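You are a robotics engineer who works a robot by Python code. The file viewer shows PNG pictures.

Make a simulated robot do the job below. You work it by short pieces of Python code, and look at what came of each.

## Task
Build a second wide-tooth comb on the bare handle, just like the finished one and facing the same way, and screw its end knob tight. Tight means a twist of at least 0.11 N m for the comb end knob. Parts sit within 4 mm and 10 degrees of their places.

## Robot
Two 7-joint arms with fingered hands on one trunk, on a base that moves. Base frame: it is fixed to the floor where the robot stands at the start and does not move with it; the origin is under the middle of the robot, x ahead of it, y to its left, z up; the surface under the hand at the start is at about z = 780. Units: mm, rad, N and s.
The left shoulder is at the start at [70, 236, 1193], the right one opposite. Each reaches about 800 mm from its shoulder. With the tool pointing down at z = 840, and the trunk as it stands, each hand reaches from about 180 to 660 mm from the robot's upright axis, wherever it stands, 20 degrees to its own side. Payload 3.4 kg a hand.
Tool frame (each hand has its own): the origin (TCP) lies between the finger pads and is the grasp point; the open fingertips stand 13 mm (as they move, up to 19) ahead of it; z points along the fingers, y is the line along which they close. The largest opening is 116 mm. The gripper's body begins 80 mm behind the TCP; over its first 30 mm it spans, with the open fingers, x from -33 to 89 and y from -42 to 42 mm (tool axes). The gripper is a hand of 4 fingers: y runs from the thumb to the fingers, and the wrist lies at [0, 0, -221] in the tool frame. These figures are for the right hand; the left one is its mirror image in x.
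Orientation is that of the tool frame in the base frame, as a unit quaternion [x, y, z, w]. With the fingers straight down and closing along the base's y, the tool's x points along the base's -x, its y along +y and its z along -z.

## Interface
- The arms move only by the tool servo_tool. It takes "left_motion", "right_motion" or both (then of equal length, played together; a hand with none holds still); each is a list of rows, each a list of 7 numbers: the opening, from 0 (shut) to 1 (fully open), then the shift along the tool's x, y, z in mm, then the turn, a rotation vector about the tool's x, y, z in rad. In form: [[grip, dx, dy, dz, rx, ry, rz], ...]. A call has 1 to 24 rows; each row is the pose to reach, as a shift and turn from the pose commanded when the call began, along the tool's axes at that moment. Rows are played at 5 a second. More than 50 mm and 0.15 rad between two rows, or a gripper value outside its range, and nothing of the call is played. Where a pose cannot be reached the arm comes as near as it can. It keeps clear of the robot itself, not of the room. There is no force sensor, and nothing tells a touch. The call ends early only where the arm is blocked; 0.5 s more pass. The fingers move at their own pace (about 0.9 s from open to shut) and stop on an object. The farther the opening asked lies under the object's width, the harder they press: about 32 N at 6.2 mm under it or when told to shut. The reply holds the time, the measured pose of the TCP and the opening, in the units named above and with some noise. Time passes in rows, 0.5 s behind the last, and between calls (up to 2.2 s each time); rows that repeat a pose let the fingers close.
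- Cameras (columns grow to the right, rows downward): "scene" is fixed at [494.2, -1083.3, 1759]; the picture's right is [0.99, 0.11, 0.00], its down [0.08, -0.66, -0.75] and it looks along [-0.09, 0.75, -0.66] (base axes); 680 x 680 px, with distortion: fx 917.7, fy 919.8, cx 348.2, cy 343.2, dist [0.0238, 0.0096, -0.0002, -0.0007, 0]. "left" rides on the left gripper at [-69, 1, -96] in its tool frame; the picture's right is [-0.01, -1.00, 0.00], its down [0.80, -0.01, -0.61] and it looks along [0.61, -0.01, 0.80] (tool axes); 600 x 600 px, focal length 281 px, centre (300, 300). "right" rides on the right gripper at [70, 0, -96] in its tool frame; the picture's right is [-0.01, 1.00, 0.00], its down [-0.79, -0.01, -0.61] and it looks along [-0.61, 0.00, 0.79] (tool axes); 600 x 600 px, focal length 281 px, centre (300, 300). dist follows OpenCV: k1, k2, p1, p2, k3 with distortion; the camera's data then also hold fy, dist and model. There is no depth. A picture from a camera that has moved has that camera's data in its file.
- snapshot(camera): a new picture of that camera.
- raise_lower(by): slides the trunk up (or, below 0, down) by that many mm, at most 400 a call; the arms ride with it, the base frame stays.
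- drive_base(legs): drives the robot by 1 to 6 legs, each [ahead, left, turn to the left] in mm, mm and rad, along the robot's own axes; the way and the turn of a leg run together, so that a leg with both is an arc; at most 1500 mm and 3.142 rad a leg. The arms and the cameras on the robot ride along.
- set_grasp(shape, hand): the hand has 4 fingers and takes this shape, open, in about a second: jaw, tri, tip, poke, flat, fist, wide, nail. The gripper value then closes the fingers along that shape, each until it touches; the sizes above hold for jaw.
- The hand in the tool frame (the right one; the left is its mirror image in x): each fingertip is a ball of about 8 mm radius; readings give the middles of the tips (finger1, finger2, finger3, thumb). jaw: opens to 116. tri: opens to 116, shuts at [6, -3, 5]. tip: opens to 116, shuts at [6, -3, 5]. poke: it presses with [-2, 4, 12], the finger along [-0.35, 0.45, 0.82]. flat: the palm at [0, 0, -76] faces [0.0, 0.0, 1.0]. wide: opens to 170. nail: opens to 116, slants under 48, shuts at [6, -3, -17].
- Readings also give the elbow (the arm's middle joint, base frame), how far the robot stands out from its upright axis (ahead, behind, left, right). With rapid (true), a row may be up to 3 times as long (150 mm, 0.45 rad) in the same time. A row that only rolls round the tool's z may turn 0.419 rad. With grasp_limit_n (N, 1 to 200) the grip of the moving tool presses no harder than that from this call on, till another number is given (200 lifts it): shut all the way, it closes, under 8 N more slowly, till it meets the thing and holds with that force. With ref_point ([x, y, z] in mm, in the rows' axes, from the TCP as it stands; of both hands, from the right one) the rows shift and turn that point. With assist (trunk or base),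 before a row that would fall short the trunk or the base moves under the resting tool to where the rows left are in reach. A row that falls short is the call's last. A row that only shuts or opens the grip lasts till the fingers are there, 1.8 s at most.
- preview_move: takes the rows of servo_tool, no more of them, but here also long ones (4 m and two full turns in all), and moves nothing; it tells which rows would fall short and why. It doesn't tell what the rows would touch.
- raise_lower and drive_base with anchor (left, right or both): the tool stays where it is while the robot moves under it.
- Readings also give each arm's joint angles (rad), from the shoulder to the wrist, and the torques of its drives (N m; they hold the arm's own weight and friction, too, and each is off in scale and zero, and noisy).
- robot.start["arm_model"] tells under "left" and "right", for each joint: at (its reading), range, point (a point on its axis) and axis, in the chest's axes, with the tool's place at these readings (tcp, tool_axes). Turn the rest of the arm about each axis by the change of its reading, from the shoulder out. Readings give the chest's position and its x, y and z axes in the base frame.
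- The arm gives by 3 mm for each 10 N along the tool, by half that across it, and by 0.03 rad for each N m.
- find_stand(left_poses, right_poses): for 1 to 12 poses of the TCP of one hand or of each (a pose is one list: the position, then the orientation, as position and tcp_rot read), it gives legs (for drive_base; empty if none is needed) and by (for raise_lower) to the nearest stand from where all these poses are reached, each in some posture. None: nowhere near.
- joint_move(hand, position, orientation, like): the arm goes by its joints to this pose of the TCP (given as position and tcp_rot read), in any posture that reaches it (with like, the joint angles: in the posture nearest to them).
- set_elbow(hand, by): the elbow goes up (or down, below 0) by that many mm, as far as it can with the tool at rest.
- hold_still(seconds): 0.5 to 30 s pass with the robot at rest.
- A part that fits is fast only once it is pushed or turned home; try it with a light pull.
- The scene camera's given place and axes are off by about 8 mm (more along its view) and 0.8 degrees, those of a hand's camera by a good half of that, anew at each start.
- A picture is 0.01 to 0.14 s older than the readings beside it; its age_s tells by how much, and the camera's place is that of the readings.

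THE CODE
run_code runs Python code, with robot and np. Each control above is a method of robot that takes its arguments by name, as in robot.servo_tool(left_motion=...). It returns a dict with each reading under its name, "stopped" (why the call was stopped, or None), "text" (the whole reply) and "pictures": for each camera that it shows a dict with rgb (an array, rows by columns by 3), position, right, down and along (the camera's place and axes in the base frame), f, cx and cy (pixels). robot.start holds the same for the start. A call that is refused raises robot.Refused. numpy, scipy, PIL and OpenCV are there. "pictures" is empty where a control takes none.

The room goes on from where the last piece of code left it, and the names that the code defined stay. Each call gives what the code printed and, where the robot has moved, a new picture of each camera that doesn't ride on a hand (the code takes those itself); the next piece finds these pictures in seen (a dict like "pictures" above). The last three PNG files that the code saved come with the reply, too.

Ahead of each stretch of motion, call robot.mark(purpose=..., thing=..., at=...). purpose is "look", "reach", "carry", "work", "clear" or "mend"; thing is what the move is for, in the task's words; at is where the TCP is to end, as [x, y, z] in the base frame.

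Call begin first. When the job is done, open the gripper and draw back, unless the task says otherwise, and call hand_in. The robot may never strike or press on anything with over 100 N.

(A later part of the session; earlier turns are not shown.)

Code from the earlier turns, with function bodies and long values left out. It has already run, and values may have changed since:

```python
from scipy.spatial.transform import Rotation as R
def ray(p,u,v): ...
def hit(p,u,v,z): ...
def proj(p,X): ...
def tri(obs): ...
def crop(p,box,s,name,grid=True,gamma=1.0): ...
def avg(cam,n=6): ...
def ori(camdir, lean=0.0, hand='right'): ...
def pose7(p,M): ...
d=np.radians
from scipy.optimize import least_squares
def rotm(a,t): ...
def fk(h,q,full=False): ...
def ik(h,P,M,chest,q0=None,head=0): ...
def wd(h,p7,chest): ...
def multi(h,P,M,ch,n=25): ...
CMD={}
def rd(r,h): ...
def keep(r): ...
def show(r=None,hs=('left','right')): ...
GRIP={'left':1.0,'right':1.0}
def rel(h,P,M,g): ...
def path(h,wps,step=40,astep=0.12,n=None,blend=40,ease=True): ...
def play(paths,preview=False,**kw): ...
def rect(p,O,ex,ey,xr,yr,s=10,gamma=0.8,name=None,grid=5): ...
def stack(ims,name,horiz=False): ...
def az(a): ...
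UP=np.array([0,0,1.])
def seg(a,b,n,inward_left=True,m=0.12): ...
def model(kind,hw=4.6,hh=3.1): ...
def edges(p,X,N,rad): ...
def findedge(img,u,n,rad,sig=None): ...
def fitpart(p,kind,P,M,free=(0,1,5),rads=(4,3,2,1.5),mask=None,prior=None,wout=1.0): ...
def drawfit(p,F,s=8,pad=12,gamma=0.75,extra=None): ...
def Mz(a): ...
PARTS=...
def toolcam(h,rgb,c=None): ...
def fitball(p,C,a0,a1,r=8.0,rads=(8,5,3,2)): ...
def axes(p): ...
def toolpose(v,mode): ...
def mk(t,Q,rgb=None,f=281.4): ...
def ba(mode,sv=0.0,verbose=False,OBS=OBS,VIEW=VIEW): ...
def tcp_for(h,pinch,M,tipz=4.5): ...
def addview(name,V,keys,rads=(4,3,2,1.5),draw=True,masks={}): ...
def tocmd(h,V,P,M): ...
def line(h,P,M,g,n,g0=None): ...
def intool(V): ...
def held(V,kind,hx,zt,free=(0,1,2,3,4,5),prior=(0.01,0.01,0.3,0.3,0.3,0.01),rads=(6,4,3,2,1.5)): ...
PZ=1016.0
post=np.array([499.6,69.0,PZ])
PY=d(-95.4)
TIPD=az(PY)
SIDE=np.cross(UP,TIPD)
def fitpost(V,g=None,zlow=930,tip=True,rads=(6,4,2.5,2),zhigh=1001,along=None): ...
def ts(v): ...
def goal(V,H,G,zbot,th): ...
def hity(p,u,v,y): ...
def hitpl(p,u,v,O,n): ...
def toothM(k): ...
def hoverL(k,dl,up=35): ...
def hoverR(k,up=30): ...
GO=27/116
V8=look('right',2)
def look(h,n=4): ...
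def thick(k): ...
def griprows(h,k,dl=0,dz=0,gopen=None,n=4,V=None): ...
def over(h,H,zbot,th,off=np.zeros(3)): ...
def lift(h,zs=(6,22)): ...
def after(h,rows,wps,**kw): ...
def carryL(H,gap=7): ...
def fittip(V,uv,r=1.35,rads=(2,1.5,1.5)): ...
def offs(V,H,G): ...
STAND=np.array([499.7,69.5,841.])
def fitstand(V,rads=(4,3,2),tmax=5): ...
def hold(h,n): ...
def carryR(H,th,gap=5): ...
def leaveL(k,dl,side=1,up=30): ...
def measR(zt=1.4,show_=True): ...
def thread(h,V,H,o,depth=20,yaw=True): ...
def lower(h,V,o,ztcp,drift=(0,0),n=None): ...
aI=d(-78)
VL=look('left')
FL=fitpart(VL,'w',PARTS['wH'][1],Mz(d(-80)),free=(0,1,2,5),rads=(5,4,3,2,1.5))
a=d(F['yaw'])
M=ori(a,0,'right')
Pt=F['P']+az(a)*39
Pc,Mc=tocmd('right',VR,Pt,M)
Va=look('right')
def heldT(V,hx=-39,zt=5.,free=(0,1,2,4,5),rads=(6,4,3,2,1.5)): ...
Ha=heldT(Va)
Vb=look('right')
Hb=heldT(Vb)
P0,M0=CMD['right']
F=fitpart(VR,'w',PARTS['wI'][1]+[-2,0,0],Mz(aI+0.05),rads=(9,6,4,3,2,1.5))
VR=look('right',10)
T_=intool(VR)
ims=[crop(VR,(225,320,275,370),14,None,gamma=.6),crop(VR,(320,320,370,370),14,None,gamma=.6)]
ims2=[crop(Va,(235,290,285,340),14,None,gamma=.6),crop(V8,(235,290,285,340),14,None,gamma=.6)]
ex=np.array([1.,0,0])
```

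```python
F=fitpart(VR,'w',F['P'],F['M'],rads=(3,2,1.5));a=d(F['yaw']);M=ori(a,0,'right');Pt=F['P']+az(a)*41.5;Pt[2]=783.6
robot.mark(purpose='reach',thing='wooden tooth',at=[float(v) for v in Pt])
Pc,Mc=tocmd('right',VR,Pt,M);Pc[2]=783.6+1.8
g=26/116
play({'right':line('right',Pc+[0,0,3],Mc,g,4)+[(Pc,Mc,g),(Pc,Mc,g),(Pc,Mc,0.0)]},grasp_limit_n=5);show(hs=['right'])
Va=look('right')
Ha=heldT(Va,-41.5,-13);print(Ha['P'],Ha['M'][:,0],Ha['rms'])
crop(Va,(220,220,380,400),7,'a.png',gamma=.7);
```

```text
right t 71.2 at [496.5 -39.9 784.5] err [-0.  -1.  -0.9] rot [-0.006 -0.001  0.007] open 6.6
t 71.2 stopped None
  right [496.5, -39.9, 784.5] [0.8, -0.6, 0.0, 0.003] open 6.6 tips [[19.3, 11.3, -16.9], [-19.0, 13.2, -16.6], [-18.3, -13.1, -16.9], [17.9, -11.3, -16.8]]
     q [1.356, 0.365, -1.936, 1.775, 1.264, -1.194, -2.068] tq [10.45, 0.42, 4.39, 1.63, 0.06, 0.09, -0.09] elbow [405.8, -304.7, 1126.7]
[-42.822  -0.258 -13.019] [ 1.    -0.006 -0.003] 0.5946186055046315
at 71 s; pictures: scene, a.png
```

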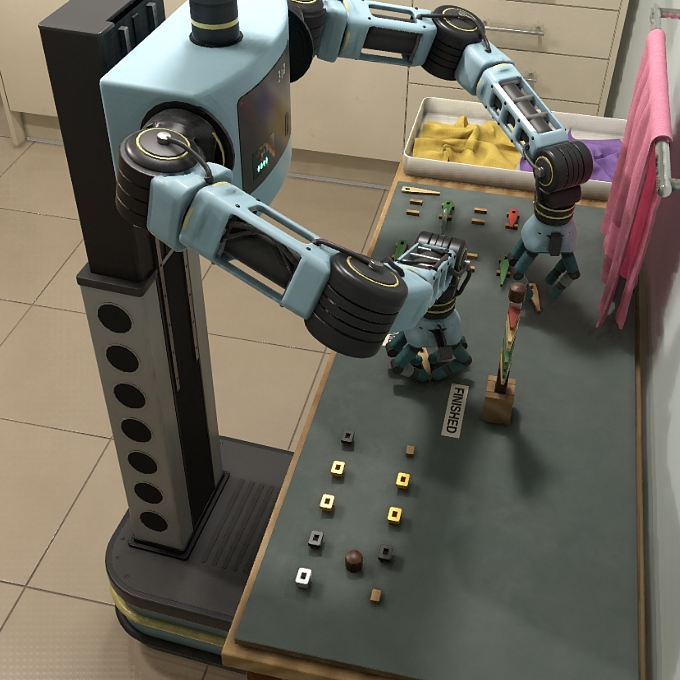

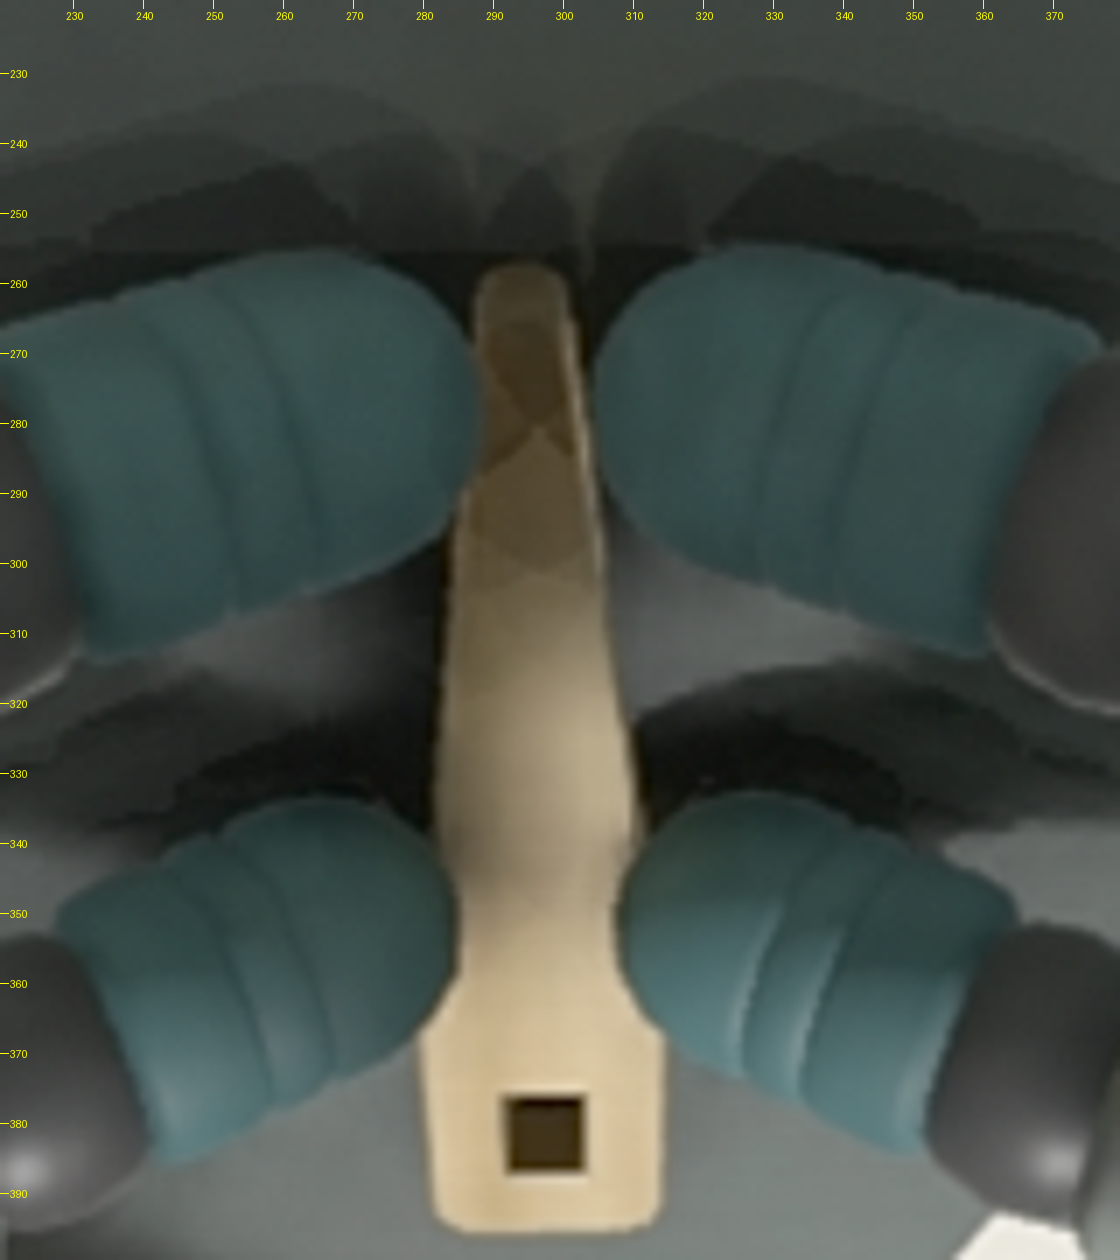

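```python
robot.mark(purpose='carry',thing='wooden tooth',at=[496.,28.,925.])
play({'right':lift('right',(3,9))});show(hs=['right'])
Vb=look('right');Hb=heldT(Vb,-42.8,-13);print(Hb['P'],Hb['M'][:,0],Hb['rms'])
stack([crop(Va,(240,230,360,410),6,None,gamma=.7),crop(Vb,(240,230,360,410),6,None,gamma=.7)],'a.png',True);
```

```text
right t 72.1 at [496.9 -38.4 793.1] err [ 0.4  0.5 -1.3] rot [-0.006 -0.001  0.007] open 0.7
t 72.1 stopped None
  right [496.9, -38.4, 793.1] [0.8, -0.6, 0.0, 0.003] open 0.7 tips [[18.4, 7.0, -17.8], [-19.0, 9.5, -17.7], [-19.2, -9.6, -18.0], [19.5, -6.0, -17.9]]
     q [1.37, 0.374, -1.925, 1.794, 1.274, -1.208, -2.063] tq [10.99, 0.74, 4.91, 1.52, -0.02, -0.04, -0.02] elbow [409.4, -311.4, 1129.9]
[-41.782  -0.504 -11.226] [1.    0.01  0.012] 0.5291510718426864
at 72 s; pictures: scene, a.png
```

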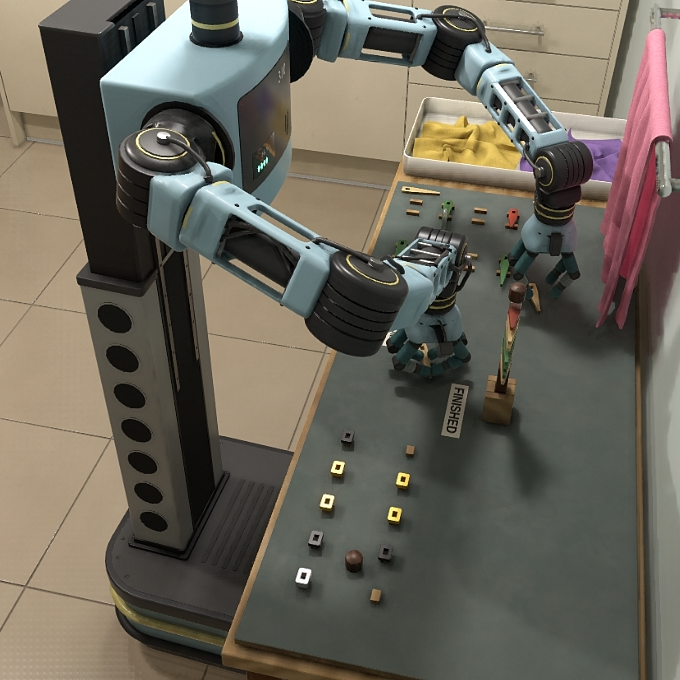

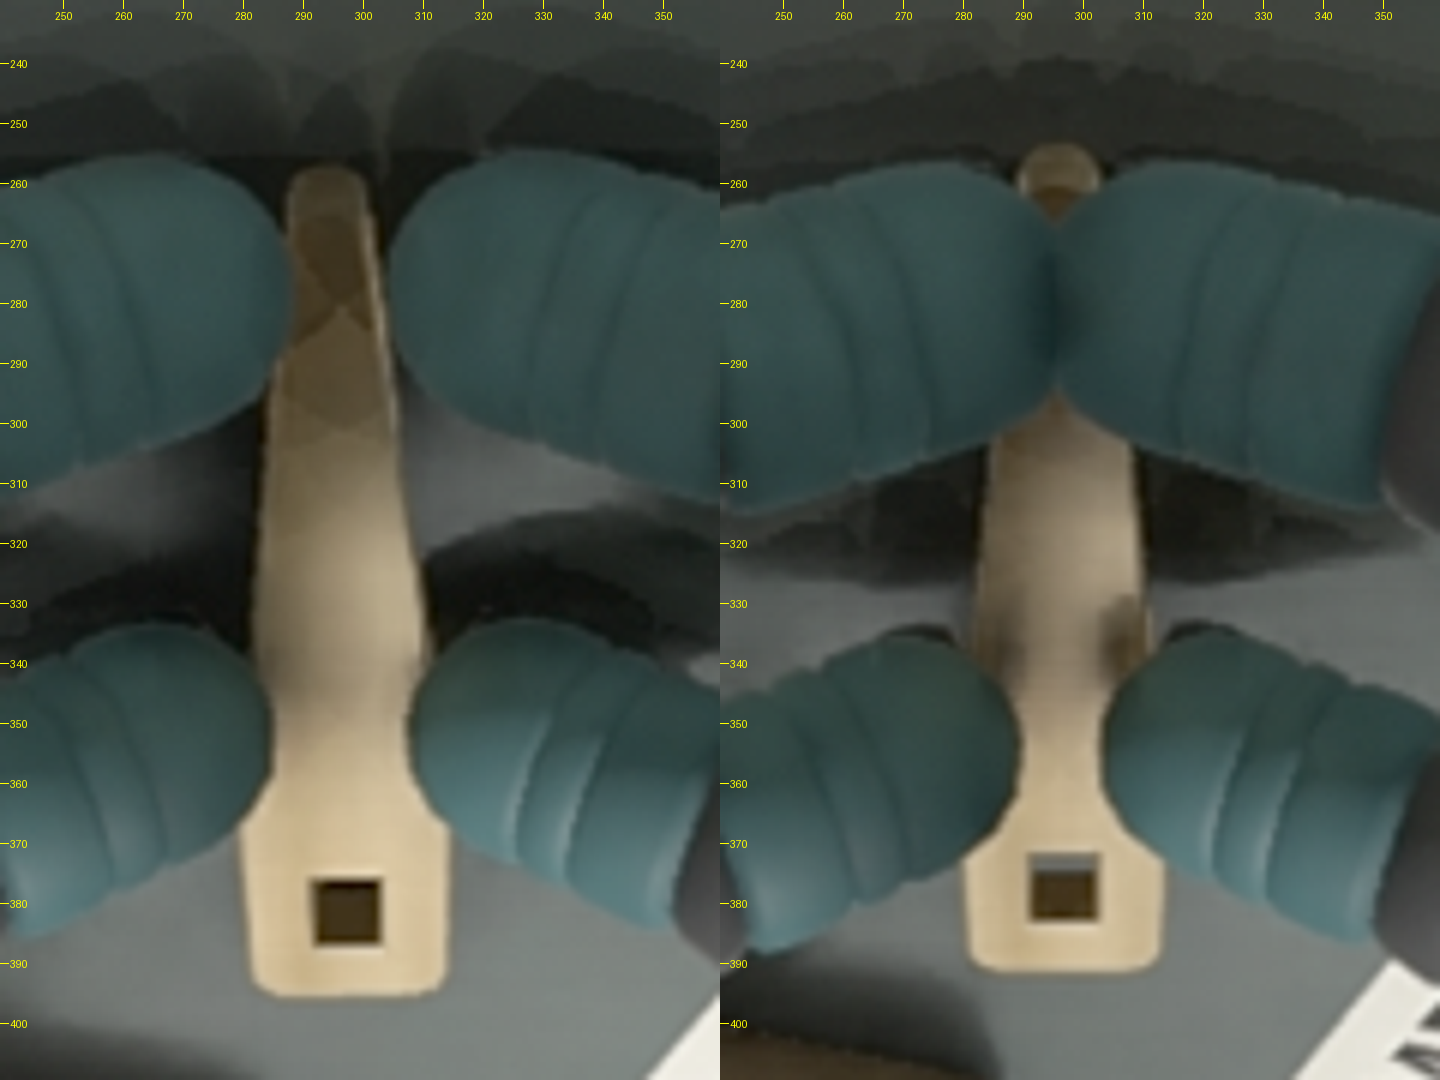

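```python
Vc=look('right');Hc=heldT(Vc,-41.8,-11.2);print(Hc['P'],Hc['M'][:,0],Hc['uv'],Hb['uv'])
play({'right':lift('right',(4,10,14))});show(hs=['right'])
Vd=look('right');Hd=heldT(Vd,-41.8,-11.2);print(Hd['P'],Hd['M'][:,0],Hd['uv'])
stack([crop(Vc,(240,230,360,410),6,None,gamma=.7),crop(Vd,(240,230,360,410),6,None,gamma=.7)],'a.png',True);crop(avg('scene'),(380,300,480,400),9,'b.png',gamma=.7);
```

```text
[-42.073  -0.517 -10.999] [1.    0.009 0.014] [296.888 377.455] [296.901 377.464]
right t 73.1 at [495.8 -38.6 806.5] err [-0.7  0.3 -1.9] rot [-0.006 -0.001  0.007] open 0.4
t 73.1 stopped None
  right [495.8, -38.6, 806.5] [0.8, -0.6, 0.0, 0.003] open 0.4 tips [[18.4, 7.0, -17.8], [-19.0, 9.5, -17.7], [-19.2, -9.6, -18.0], [19.5, -6.0, -17.9]]
     q [1.4, 0.377, -1.922, 1.815, 1.3, -1.218, -2.059] tq [10.93, 0.34, 5.08, 1.25, 0.03, -0.01, -0.09] elbow [409.9, -309.1, 1144.4]
[-42.332  -0.467 -10.774] [ 1.     0.011 -0.005] [297.005 377.408]
at 73 s; pictures: scene, a.png, b.png
```

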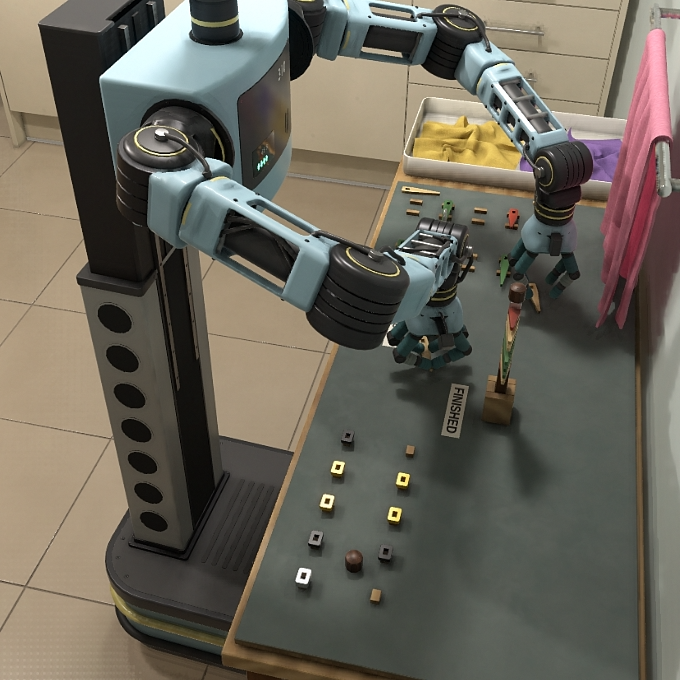

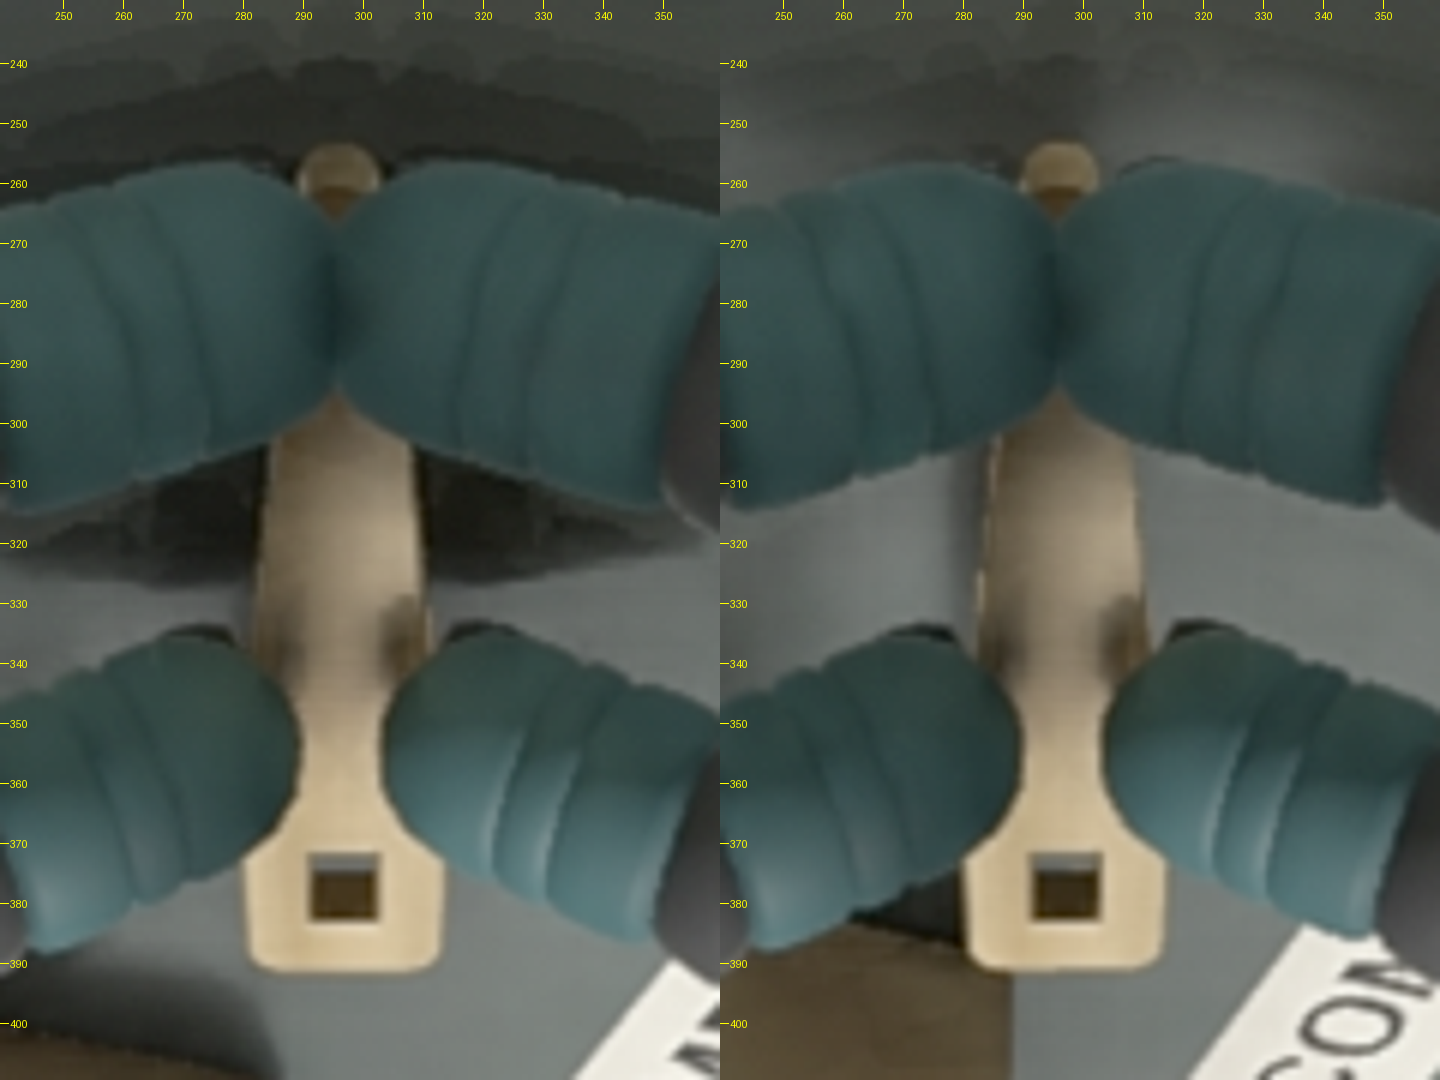

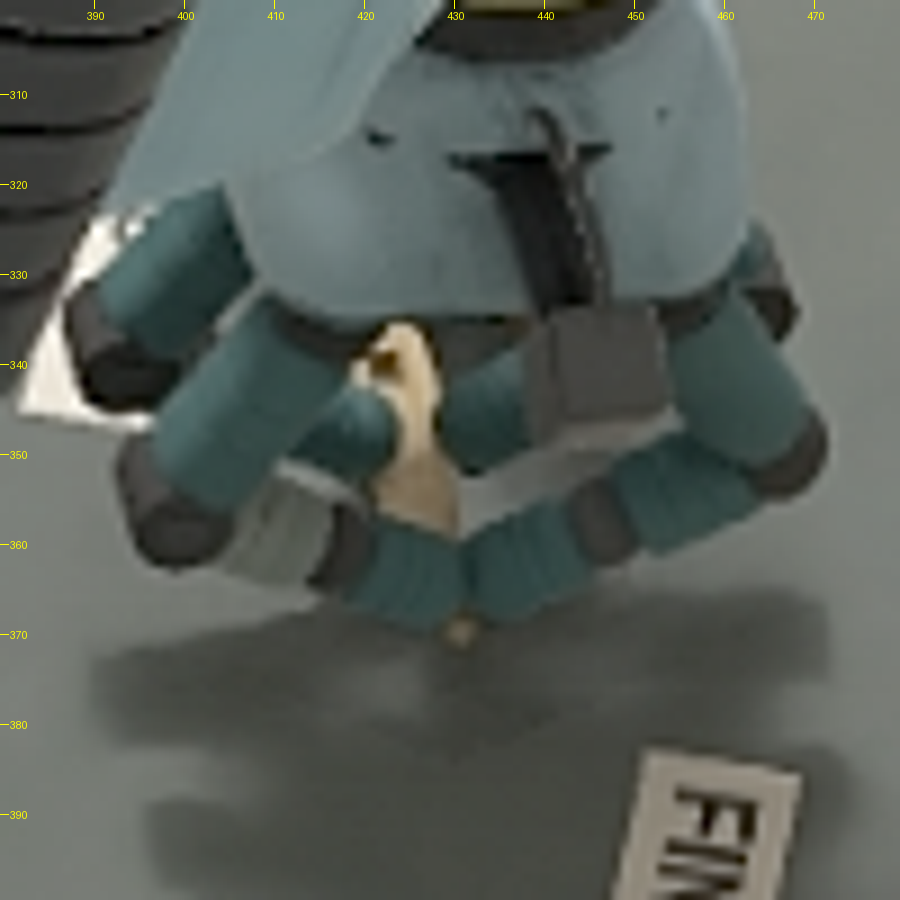

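```python
HT=dict(P=np.array([-42.1,-0.48,-11.0]),M=R.from_euler('z',0.01).as_matrix()@np.stack([[1,0,0],[0,-1,0],[0,0,-1]],1).astype(float))
Pt,Mt=over('right',HT,PZ-8,6,TIPD*20);P0,M0=CMD['right'];g=GRIP['right']
pr=path('right',[(P0+[0,-12,35],M0,g),([Pt[0]-3,Pt[1]-35,925],Mt,g),(Pt+TIPD*12-[0,0,30],Mt,g),(Pt,Mt,g)],step=28,astep=0.08,blend=20)
print(np.array([x[0] for x in pr]).round(0))
play({'right':pr});show(hs=['right'])
V=look('right',8);H=heldT(V,-42.1,-11,(0,1,5));print(H['P'],H['M'][:,0],H['uv'],proj(V,post))
crop(V,(260,330,340,440),10,'a.png',gamma=.7);crop(V,(0,0,600,600),1.6,'b.png',gamma=.7);
```

```text
[[ 497.  -44.  822.]
 [ 496.  -48.  842.]
 [ 496.  -45.  863.]
 [ 495.  -41.  880.]
 [ 494.  -36.  896.]
 [ 493.  -31.  915.]
 [ 493.  -23.  935.]
 [ 494.  -13.  956.]
 [ 495.   -3.  981.]
 [ 495.    4.  997.]
 [ 496.    7. 1004.]]
right t 75.8 at [ 493.8    6.7 1004.7] err [-1.9 -0.3  0.2] rot [-0.002 -0.007  0.009] open 0.3
t 75.8 stopped None
  right [493.8, 6.7, 1004.7] [-0.68, 0.733, -0.003, 0.002] open 0.3 tips [[18.4, 7.0, -17.8], [-19.0, 9.5, -17.7], [-19.2, -9.6, -18.0], [19.5, -6.0, -17.9]]
     q [1.696, 0.307, -1.581, 1.897, 1.682, -1.557, -1.627] tq [11.12, 1.06, 5.78, -1.03, -0.01, 0.0, -0.08] elbow [422.4, -289.1, 1227.5]
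[-42.156  -0.253 -11.   ] [1.    0.008 0.   ] [297.436 377.56 ] [[296.319 402.693]]
at 76 s; pictures: scene, a.png, b.png
```

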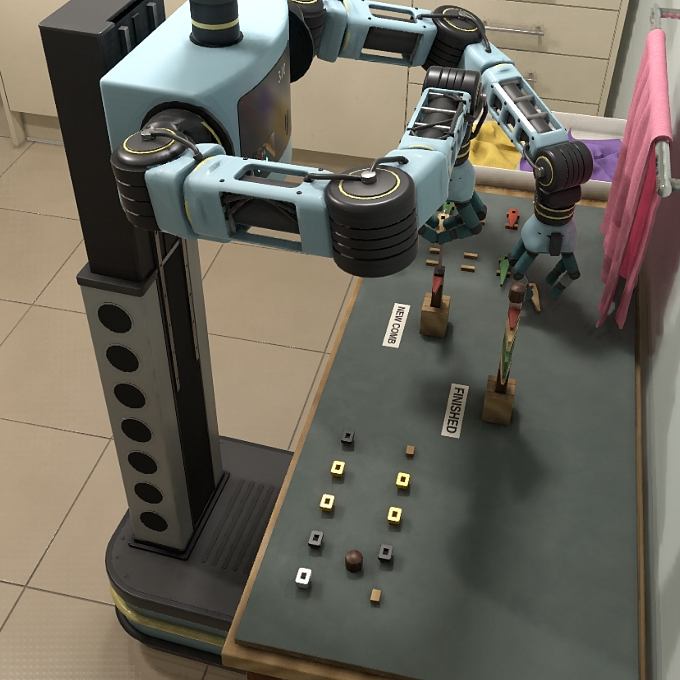

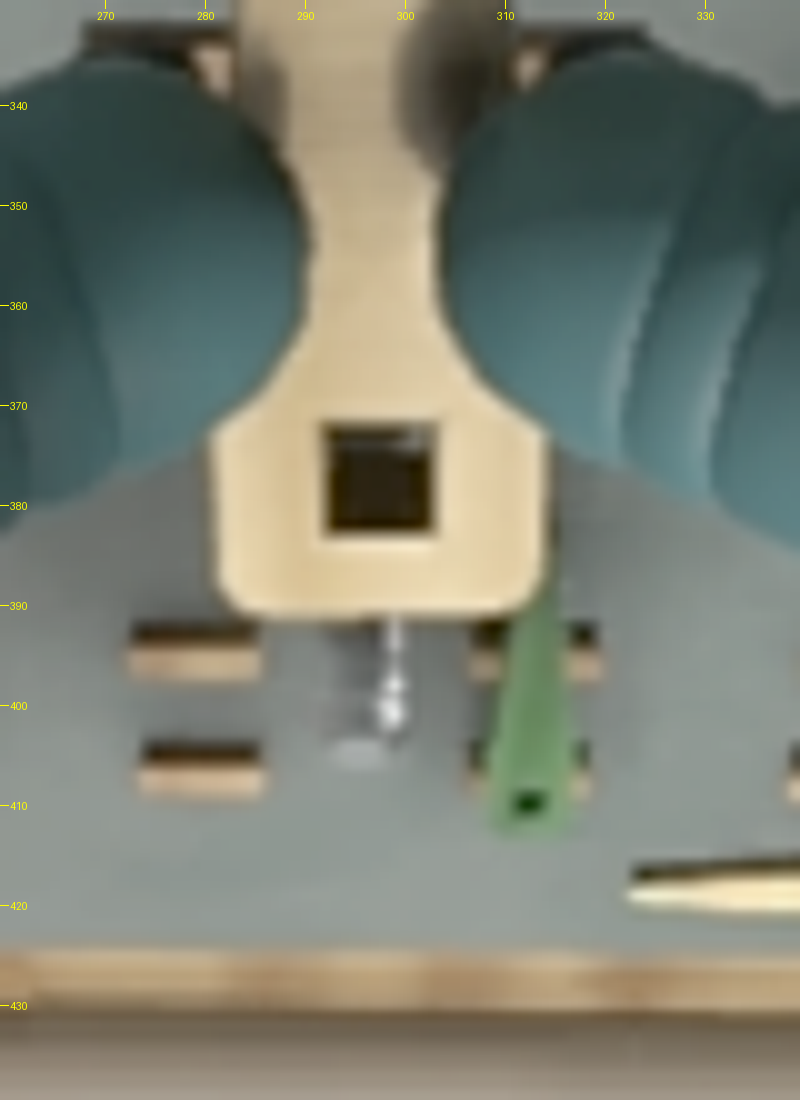

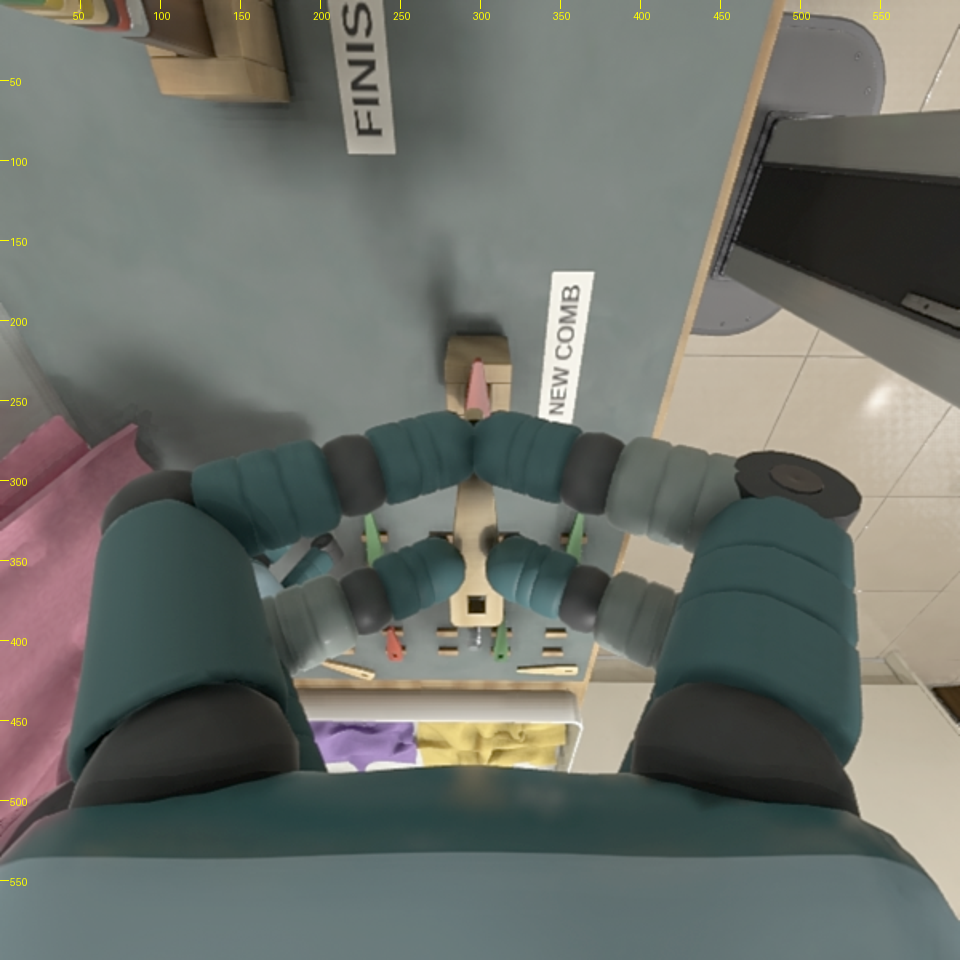

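```python
def fitstand2(V,rads=(4,3,2)):
    img=np.sqrt(V['rgb'].astype(float)*255)
    m=np.vstack([seg((23.2,-20.2),(23.2,-7),5),seg((23.2,7),(23.2,20.2),5),seg((0,-20.2),(22,-20.2),10,m=.03),seg((22,20.2),(0,20.2),10,m=.03)])
    pts=m[:,:1]*TIPD+m[:,1:2]*SIDE;nr=m[:,2:3]*TIPD+m[:,3:4]*SIDE;x=np.zeros(2);Wf=lambda x:STAND+x[0]*TIPD+x[1]*SIDE+pts
    for rad in rads:
        W=Wf(x);u=proj(V,W);t=proj(V,W+0.2*np.cross(UP,nr))-u;t/=np.linalg.norm(t,axis=1)[:,None];n=np.stack([t[:,1],-t[:,0]],1)
        off,st=findedge(img,u,n,rad);e=u+off[:,None]*n;w=np.clip(st/10,0,1)
        x=least_squares(lambda x:w*np.sum((proj(V,Wf(x))-e)*n,1),x,loss='soft_l1',f_scale=.4).x
    return dict(P=STAND+x[0]*TIPD+x[1]*SIDE,u=proj(V,Wf(x)),e=e,w=w)
S_=fitstand2(V);print('stand',S_['P'],offs(V,H,S_))
tp=hitpl(V,295.5,404.8,S_['P'],TIPD);print('tip on the stand plane',tp,offs(V,H,dict(P=tp)))
o=offs(V,H,dict(P=tp));P0,M0=CMD['right']
up=-o[2]+6+3.5
P1=P0-o[0]*TIPD-o[1]*SIDE+[0,0,up]
play({'right':[(P0+[0,0,up*0.7],M0,g),(P0+[0,0,up+1.5]-5*TIPD,M0,g),(P1+[0,0,1.5]+4*TIPD,M0,g),(P1,M0,g)]})
V2=look('right',8);H2=heldT(V2,-42.1,-11,(0,1,5));S2_=fitstand2(V2);print(H2['P'],offs(V2,H2,S2_),S2_['P'])
stack([drawfit(V,S_,7,pad=20),drawfit(V2,S2_,7,pad=20),crop(V2,(260,330,340,420),7,None,gamma=.7)],'a.png',True);
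```

```text
stand [500.101  68.808 841.   ] [ 19.98  -1.05 174.33]
tip on the stand plane [ 499.993   68.818 1017.324] [19.98 -0.94 -2.  ]
right t 77.0 at [ 497.5   27.2 1015.4] err [-1.   0.4 -0.6] rot [-0.003 -0.006  0.009] open 0.3
[-42.075  -0.254 -11.   ] [  0.19  -0.01 184.91] [500.403  69.756 841.   ]
at 77 s; pictures: scene, a.png
```

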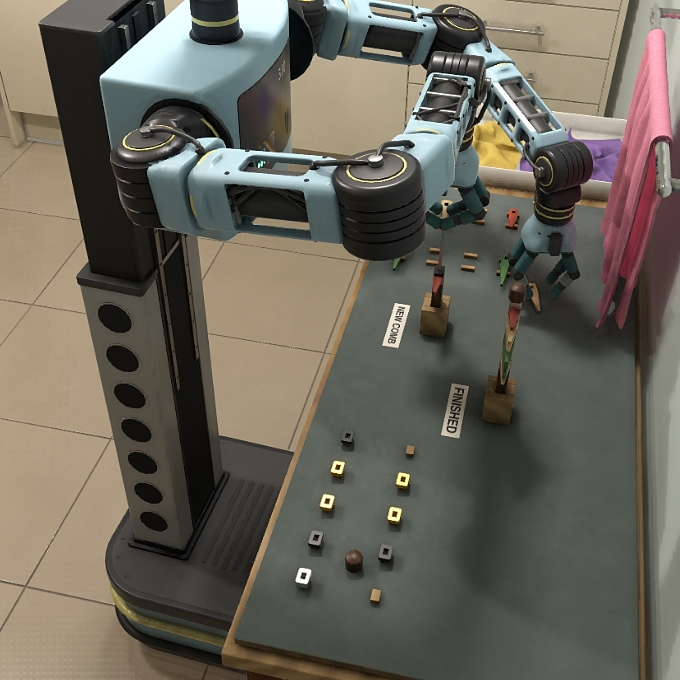

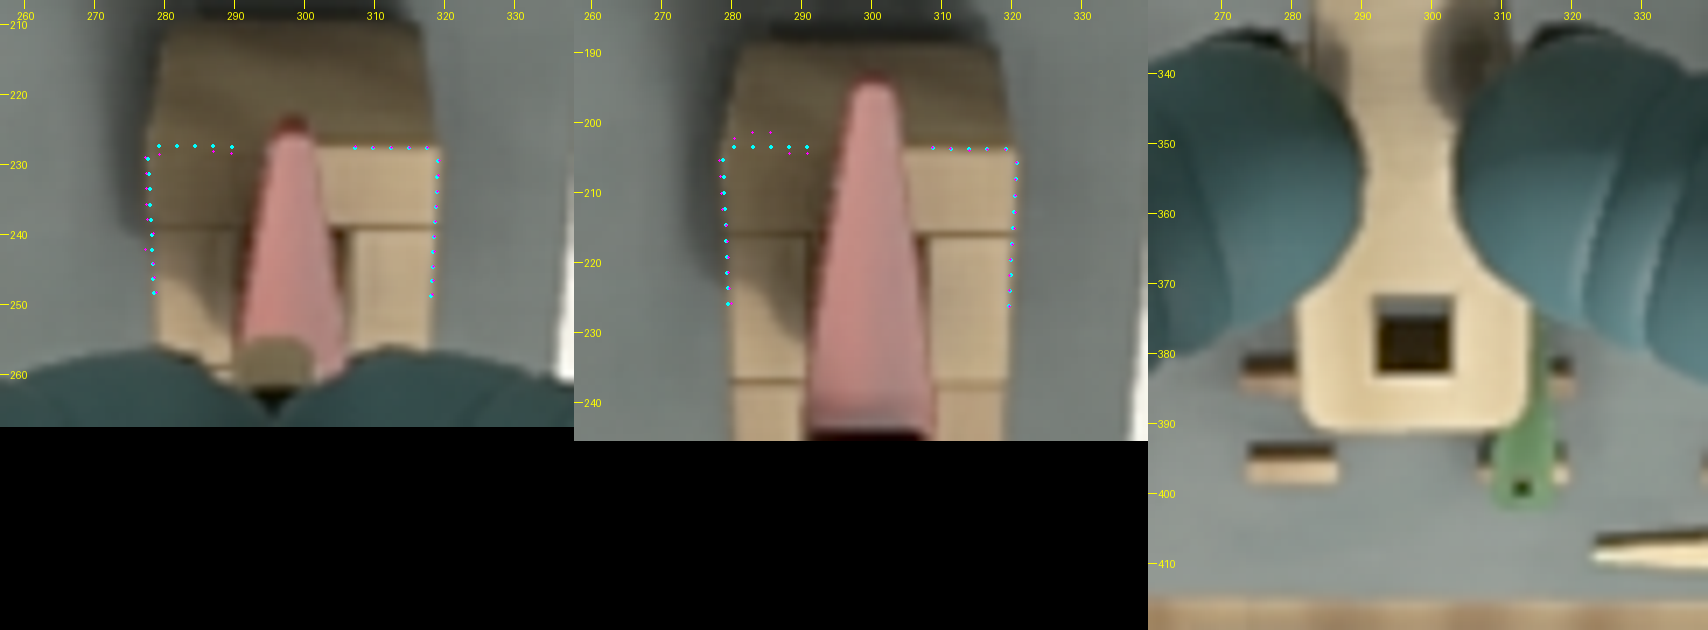

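```python
play({'right':thread('right',V2,H2,(-0.6,0.2),depth=[1.5,4,7,10,13],yaw=False)})
V3=look('right',6);H3=heldT(V3,-42.1,-11,(0,1,5));S3_=fitstand2(V3);print(H3['P'],H3['uv'],offs(V3,H3,S3_))
stack([crop(V2,(260,240,340,420),6,None,gamma=.7),crop(V3,(260,240,340,420),6,None,gamma=.7)],'a.png',True);
```

```text
right t 78.3 at [ 497.8   24.8 1002.1] err [-0.5 -1.4 -0.9] rot [-0.002 -0.007  0.009] open 0.3
[-42.216  -0.202 -11.   ] [297.544 377.638] [  1.4    0.68 171.93]
at 78 s; pictures: scene, a.png
```

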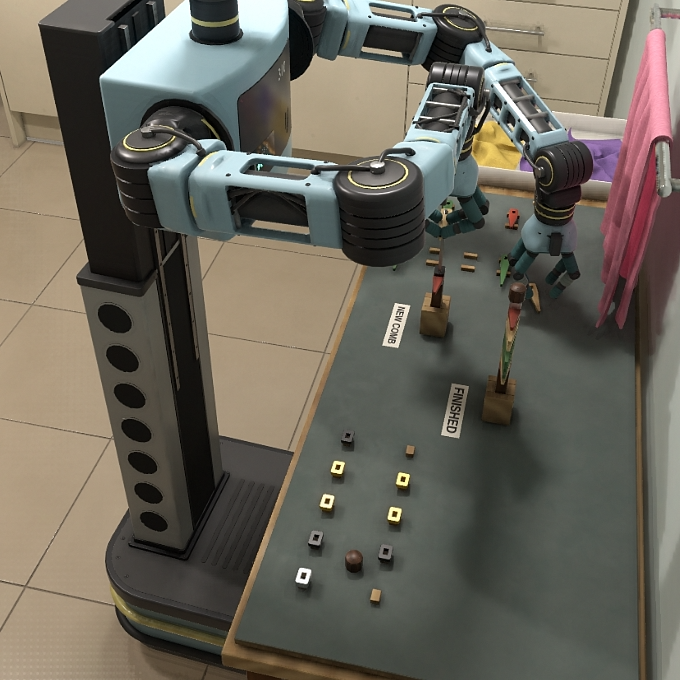

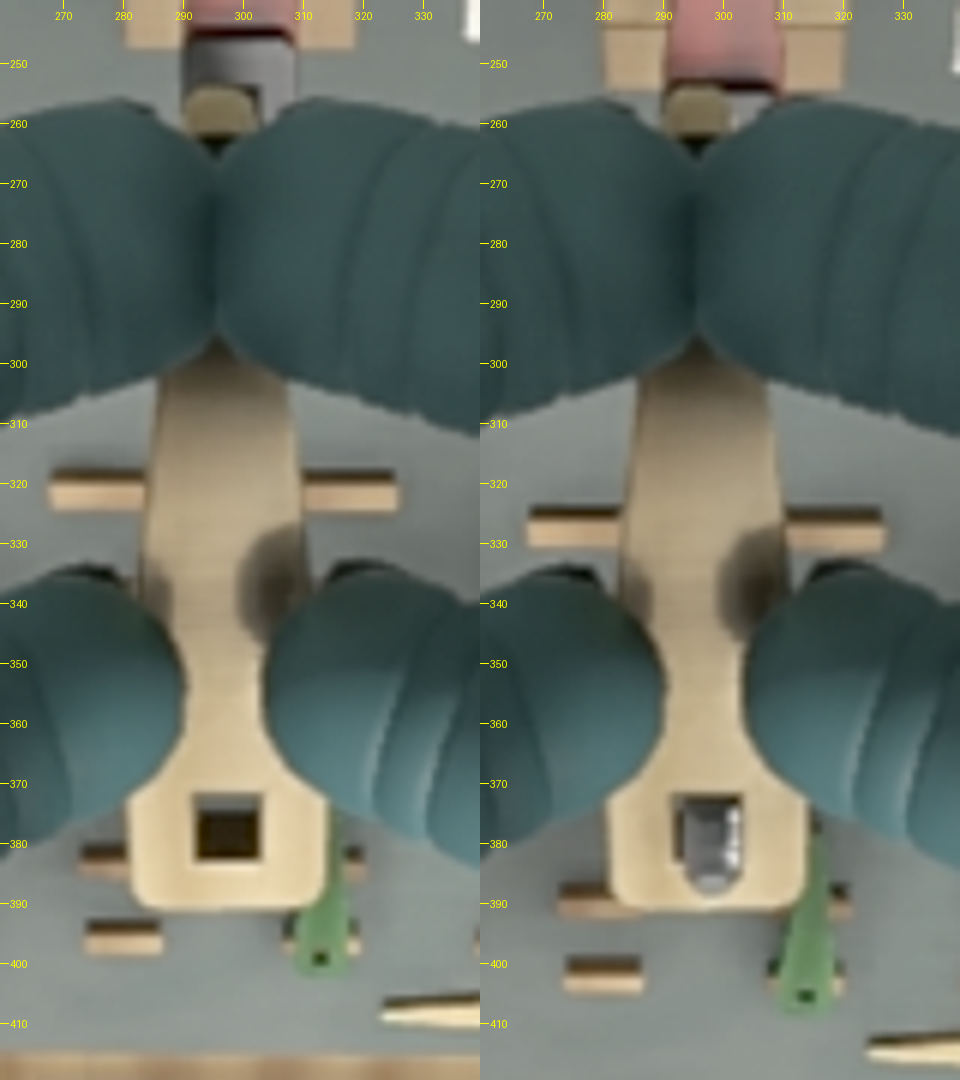

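```python
play({'right':thread('right',V3,H3,(1.3,0.8),depth=[3,7,12,18,26,34],yaw=False)})
V4_=look('right',4);H4=heldT(V4_,-42.1,-11,(0,1,5));S4_=fitstand2(V4_);o=offs(V4_,H4,S4_);print(H4['P'],H4['uv'],o)
im=crop(V4_,(260,220,340,480),4,None,gamma=.7)
if np.linalg.norm(H4['uv']-H3['uv'])<2.5:
    play({'right':lower('right',V4_,o,928,(0,0.5))})
    V5_=look('right',4);H5_=heldT(V5_,-42.1,-11,(0,1,5));print(H5_['P'],H5_['uv'])
    im=stack([im,crop(V5_,(260,220,340,480),4,None,gamma=.7)],None,True)
im.save('a.png')
```

```text
right t 79.9 at [497.6  26.8 967.6] err [ 0.  -0.8 -1.4] rot [-0.002 -0.007  0.009] open 0.3
[-42.216  -0.345 -11.   ] [297.248 377.641] [  0.28  -0.07 137.66]
right t 81.3 at [496.5  27.3 927.9] err [-0.7 -0.6 -1.4] rot [-0.002 -0.004  0.012] open 0.3
[-42.386  -0.598 -11.   ] [296.733 377.865]
at 81 s; pictures: scene, a.png
```

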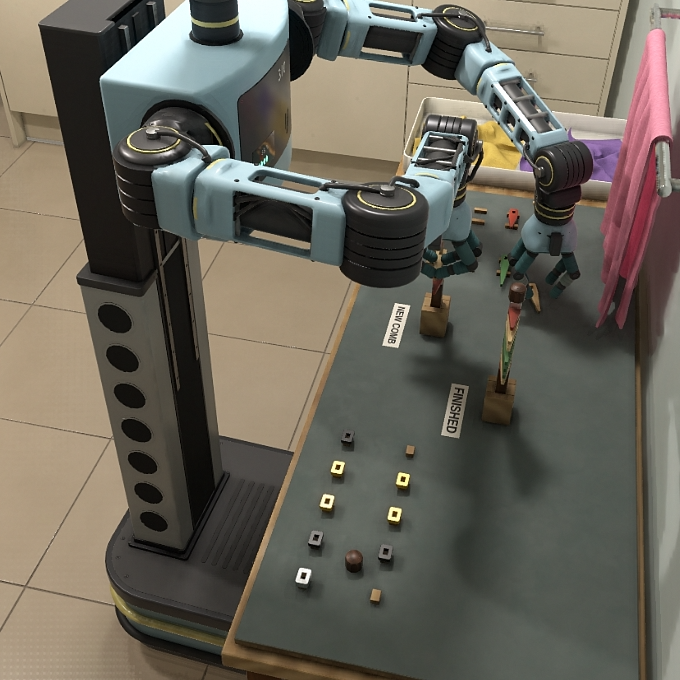

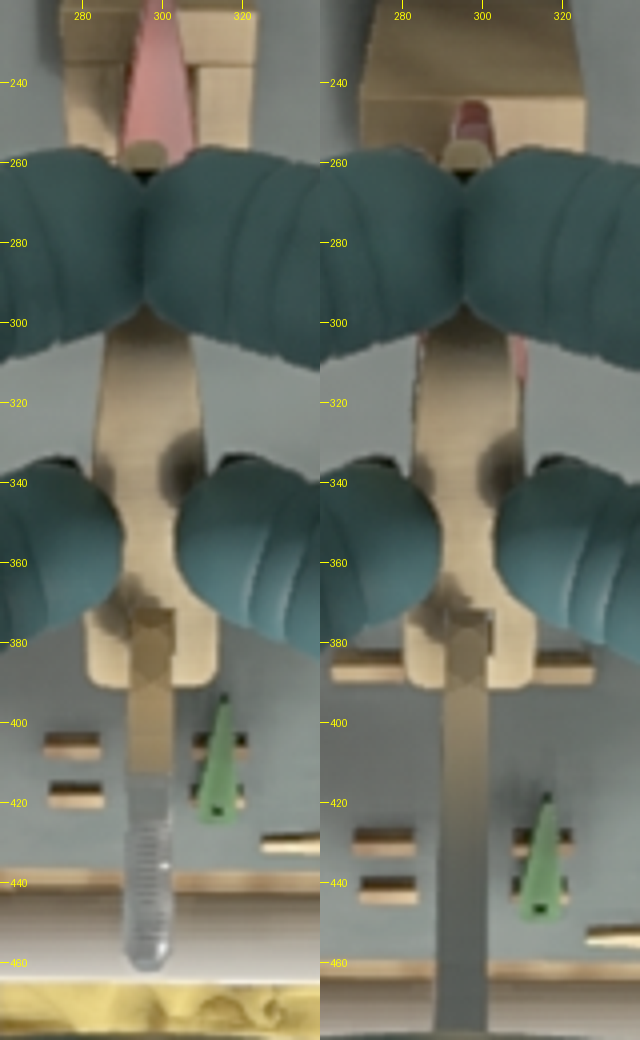

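```python
P0,M0=CMD['right']
robot.mark(purpose='clear',thing='wooden tooth',at=[float(v) for v in P0+TIPD*60+[0,0,25]])
play({'right':[(P0,M0,GO)]},grasp_limit_n=12)
V=look('right',4);im=crop(V,(240,200,360,480),4,None,gamma=.7)
Ph,Mh=hoverR('y3',42)
robot.mark(purpose='reach',thing='yellow spacer',at=[float(Ph[0]),float(Ph[1]),806.])
pr=path('right',[(P0+TIPD*50+[0,0,25],ori(PY-0.15),GO),([478,-150,950],ori(PY-1.4),0.4),([476,-270,890],ori(PY-2.8),0.5),(Ph,Mh,0.5)],astep=0.142,blend=30)
print(len(pr));print(np.array([np.r_[x[0],np.degrees(np.arctan2(x[1][1,0],x[1][0,0]))] for x in pr]).round(0))
play({'right':pr[:24]},preview=True)
stack([im,crop(avg('scene'),(400,220,480,340),9,None,gamma=.7)],'a.png',True);
```

```text
right t 82.5 at [496.3  27.4 927.9] err [-0.9 -0.5 -1.4] rot [-0.002 -0.004  0.012] open 27.4
24
[[ 495.    8.  939.  -98.]
 [ 493.  -13.  948. -105.]
 [ 491.  -33.  953. -113.]
 [ 489.  -53.  953. -121.]
 [ 487.  -68.  953. -130.]
 [ 486.  -82.  952. -138.]
 [ 484.  -97.  952. -146.]
 [ 482. -111.  951. -154.]
 [ 481. -125.  951. -162.]
 [ 480. -139.  949. -170.]
 [ 479. -152.  946. -178.]
 [ 478. -165.  942.  174.]
 [ 478. -178.  936.  166.]
 [ 477. -190.  930.  158.]
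 [ 477. -202.  924.  149.]
 [ 477. -214.  918.  141.]
 [ 477. -227.  912.  133.]
 [ 477. -239.  906.  125.]
 [ 476. -252.  898.  117.]
 [ 476. -265.  889.  109.]
 [ 476. -274.  879.  101.]
 [ 476. -282.  868.   93.]
 [ 476. -287.  856.   87.]
 [ 476. -290.  852.   85.]]
right hand would fall short: row 24 (row 24: joint 3, 7 at its end (1 is at the shoulder); short by 3.0 mm and 2.426 rad; another posture of the arm reaches the last pose; with assist the robot looks for a place from which the rows are in reach)
right fingertips at the last pose, as now bent (base frame): [[500.0, -273.0, 869.0], [497.0, -311.0, 869.0], [455.0, -307.0, 869.0], [458.0, -270.0, 869.0]]
at 83 s; pictures: scene, a.png
```

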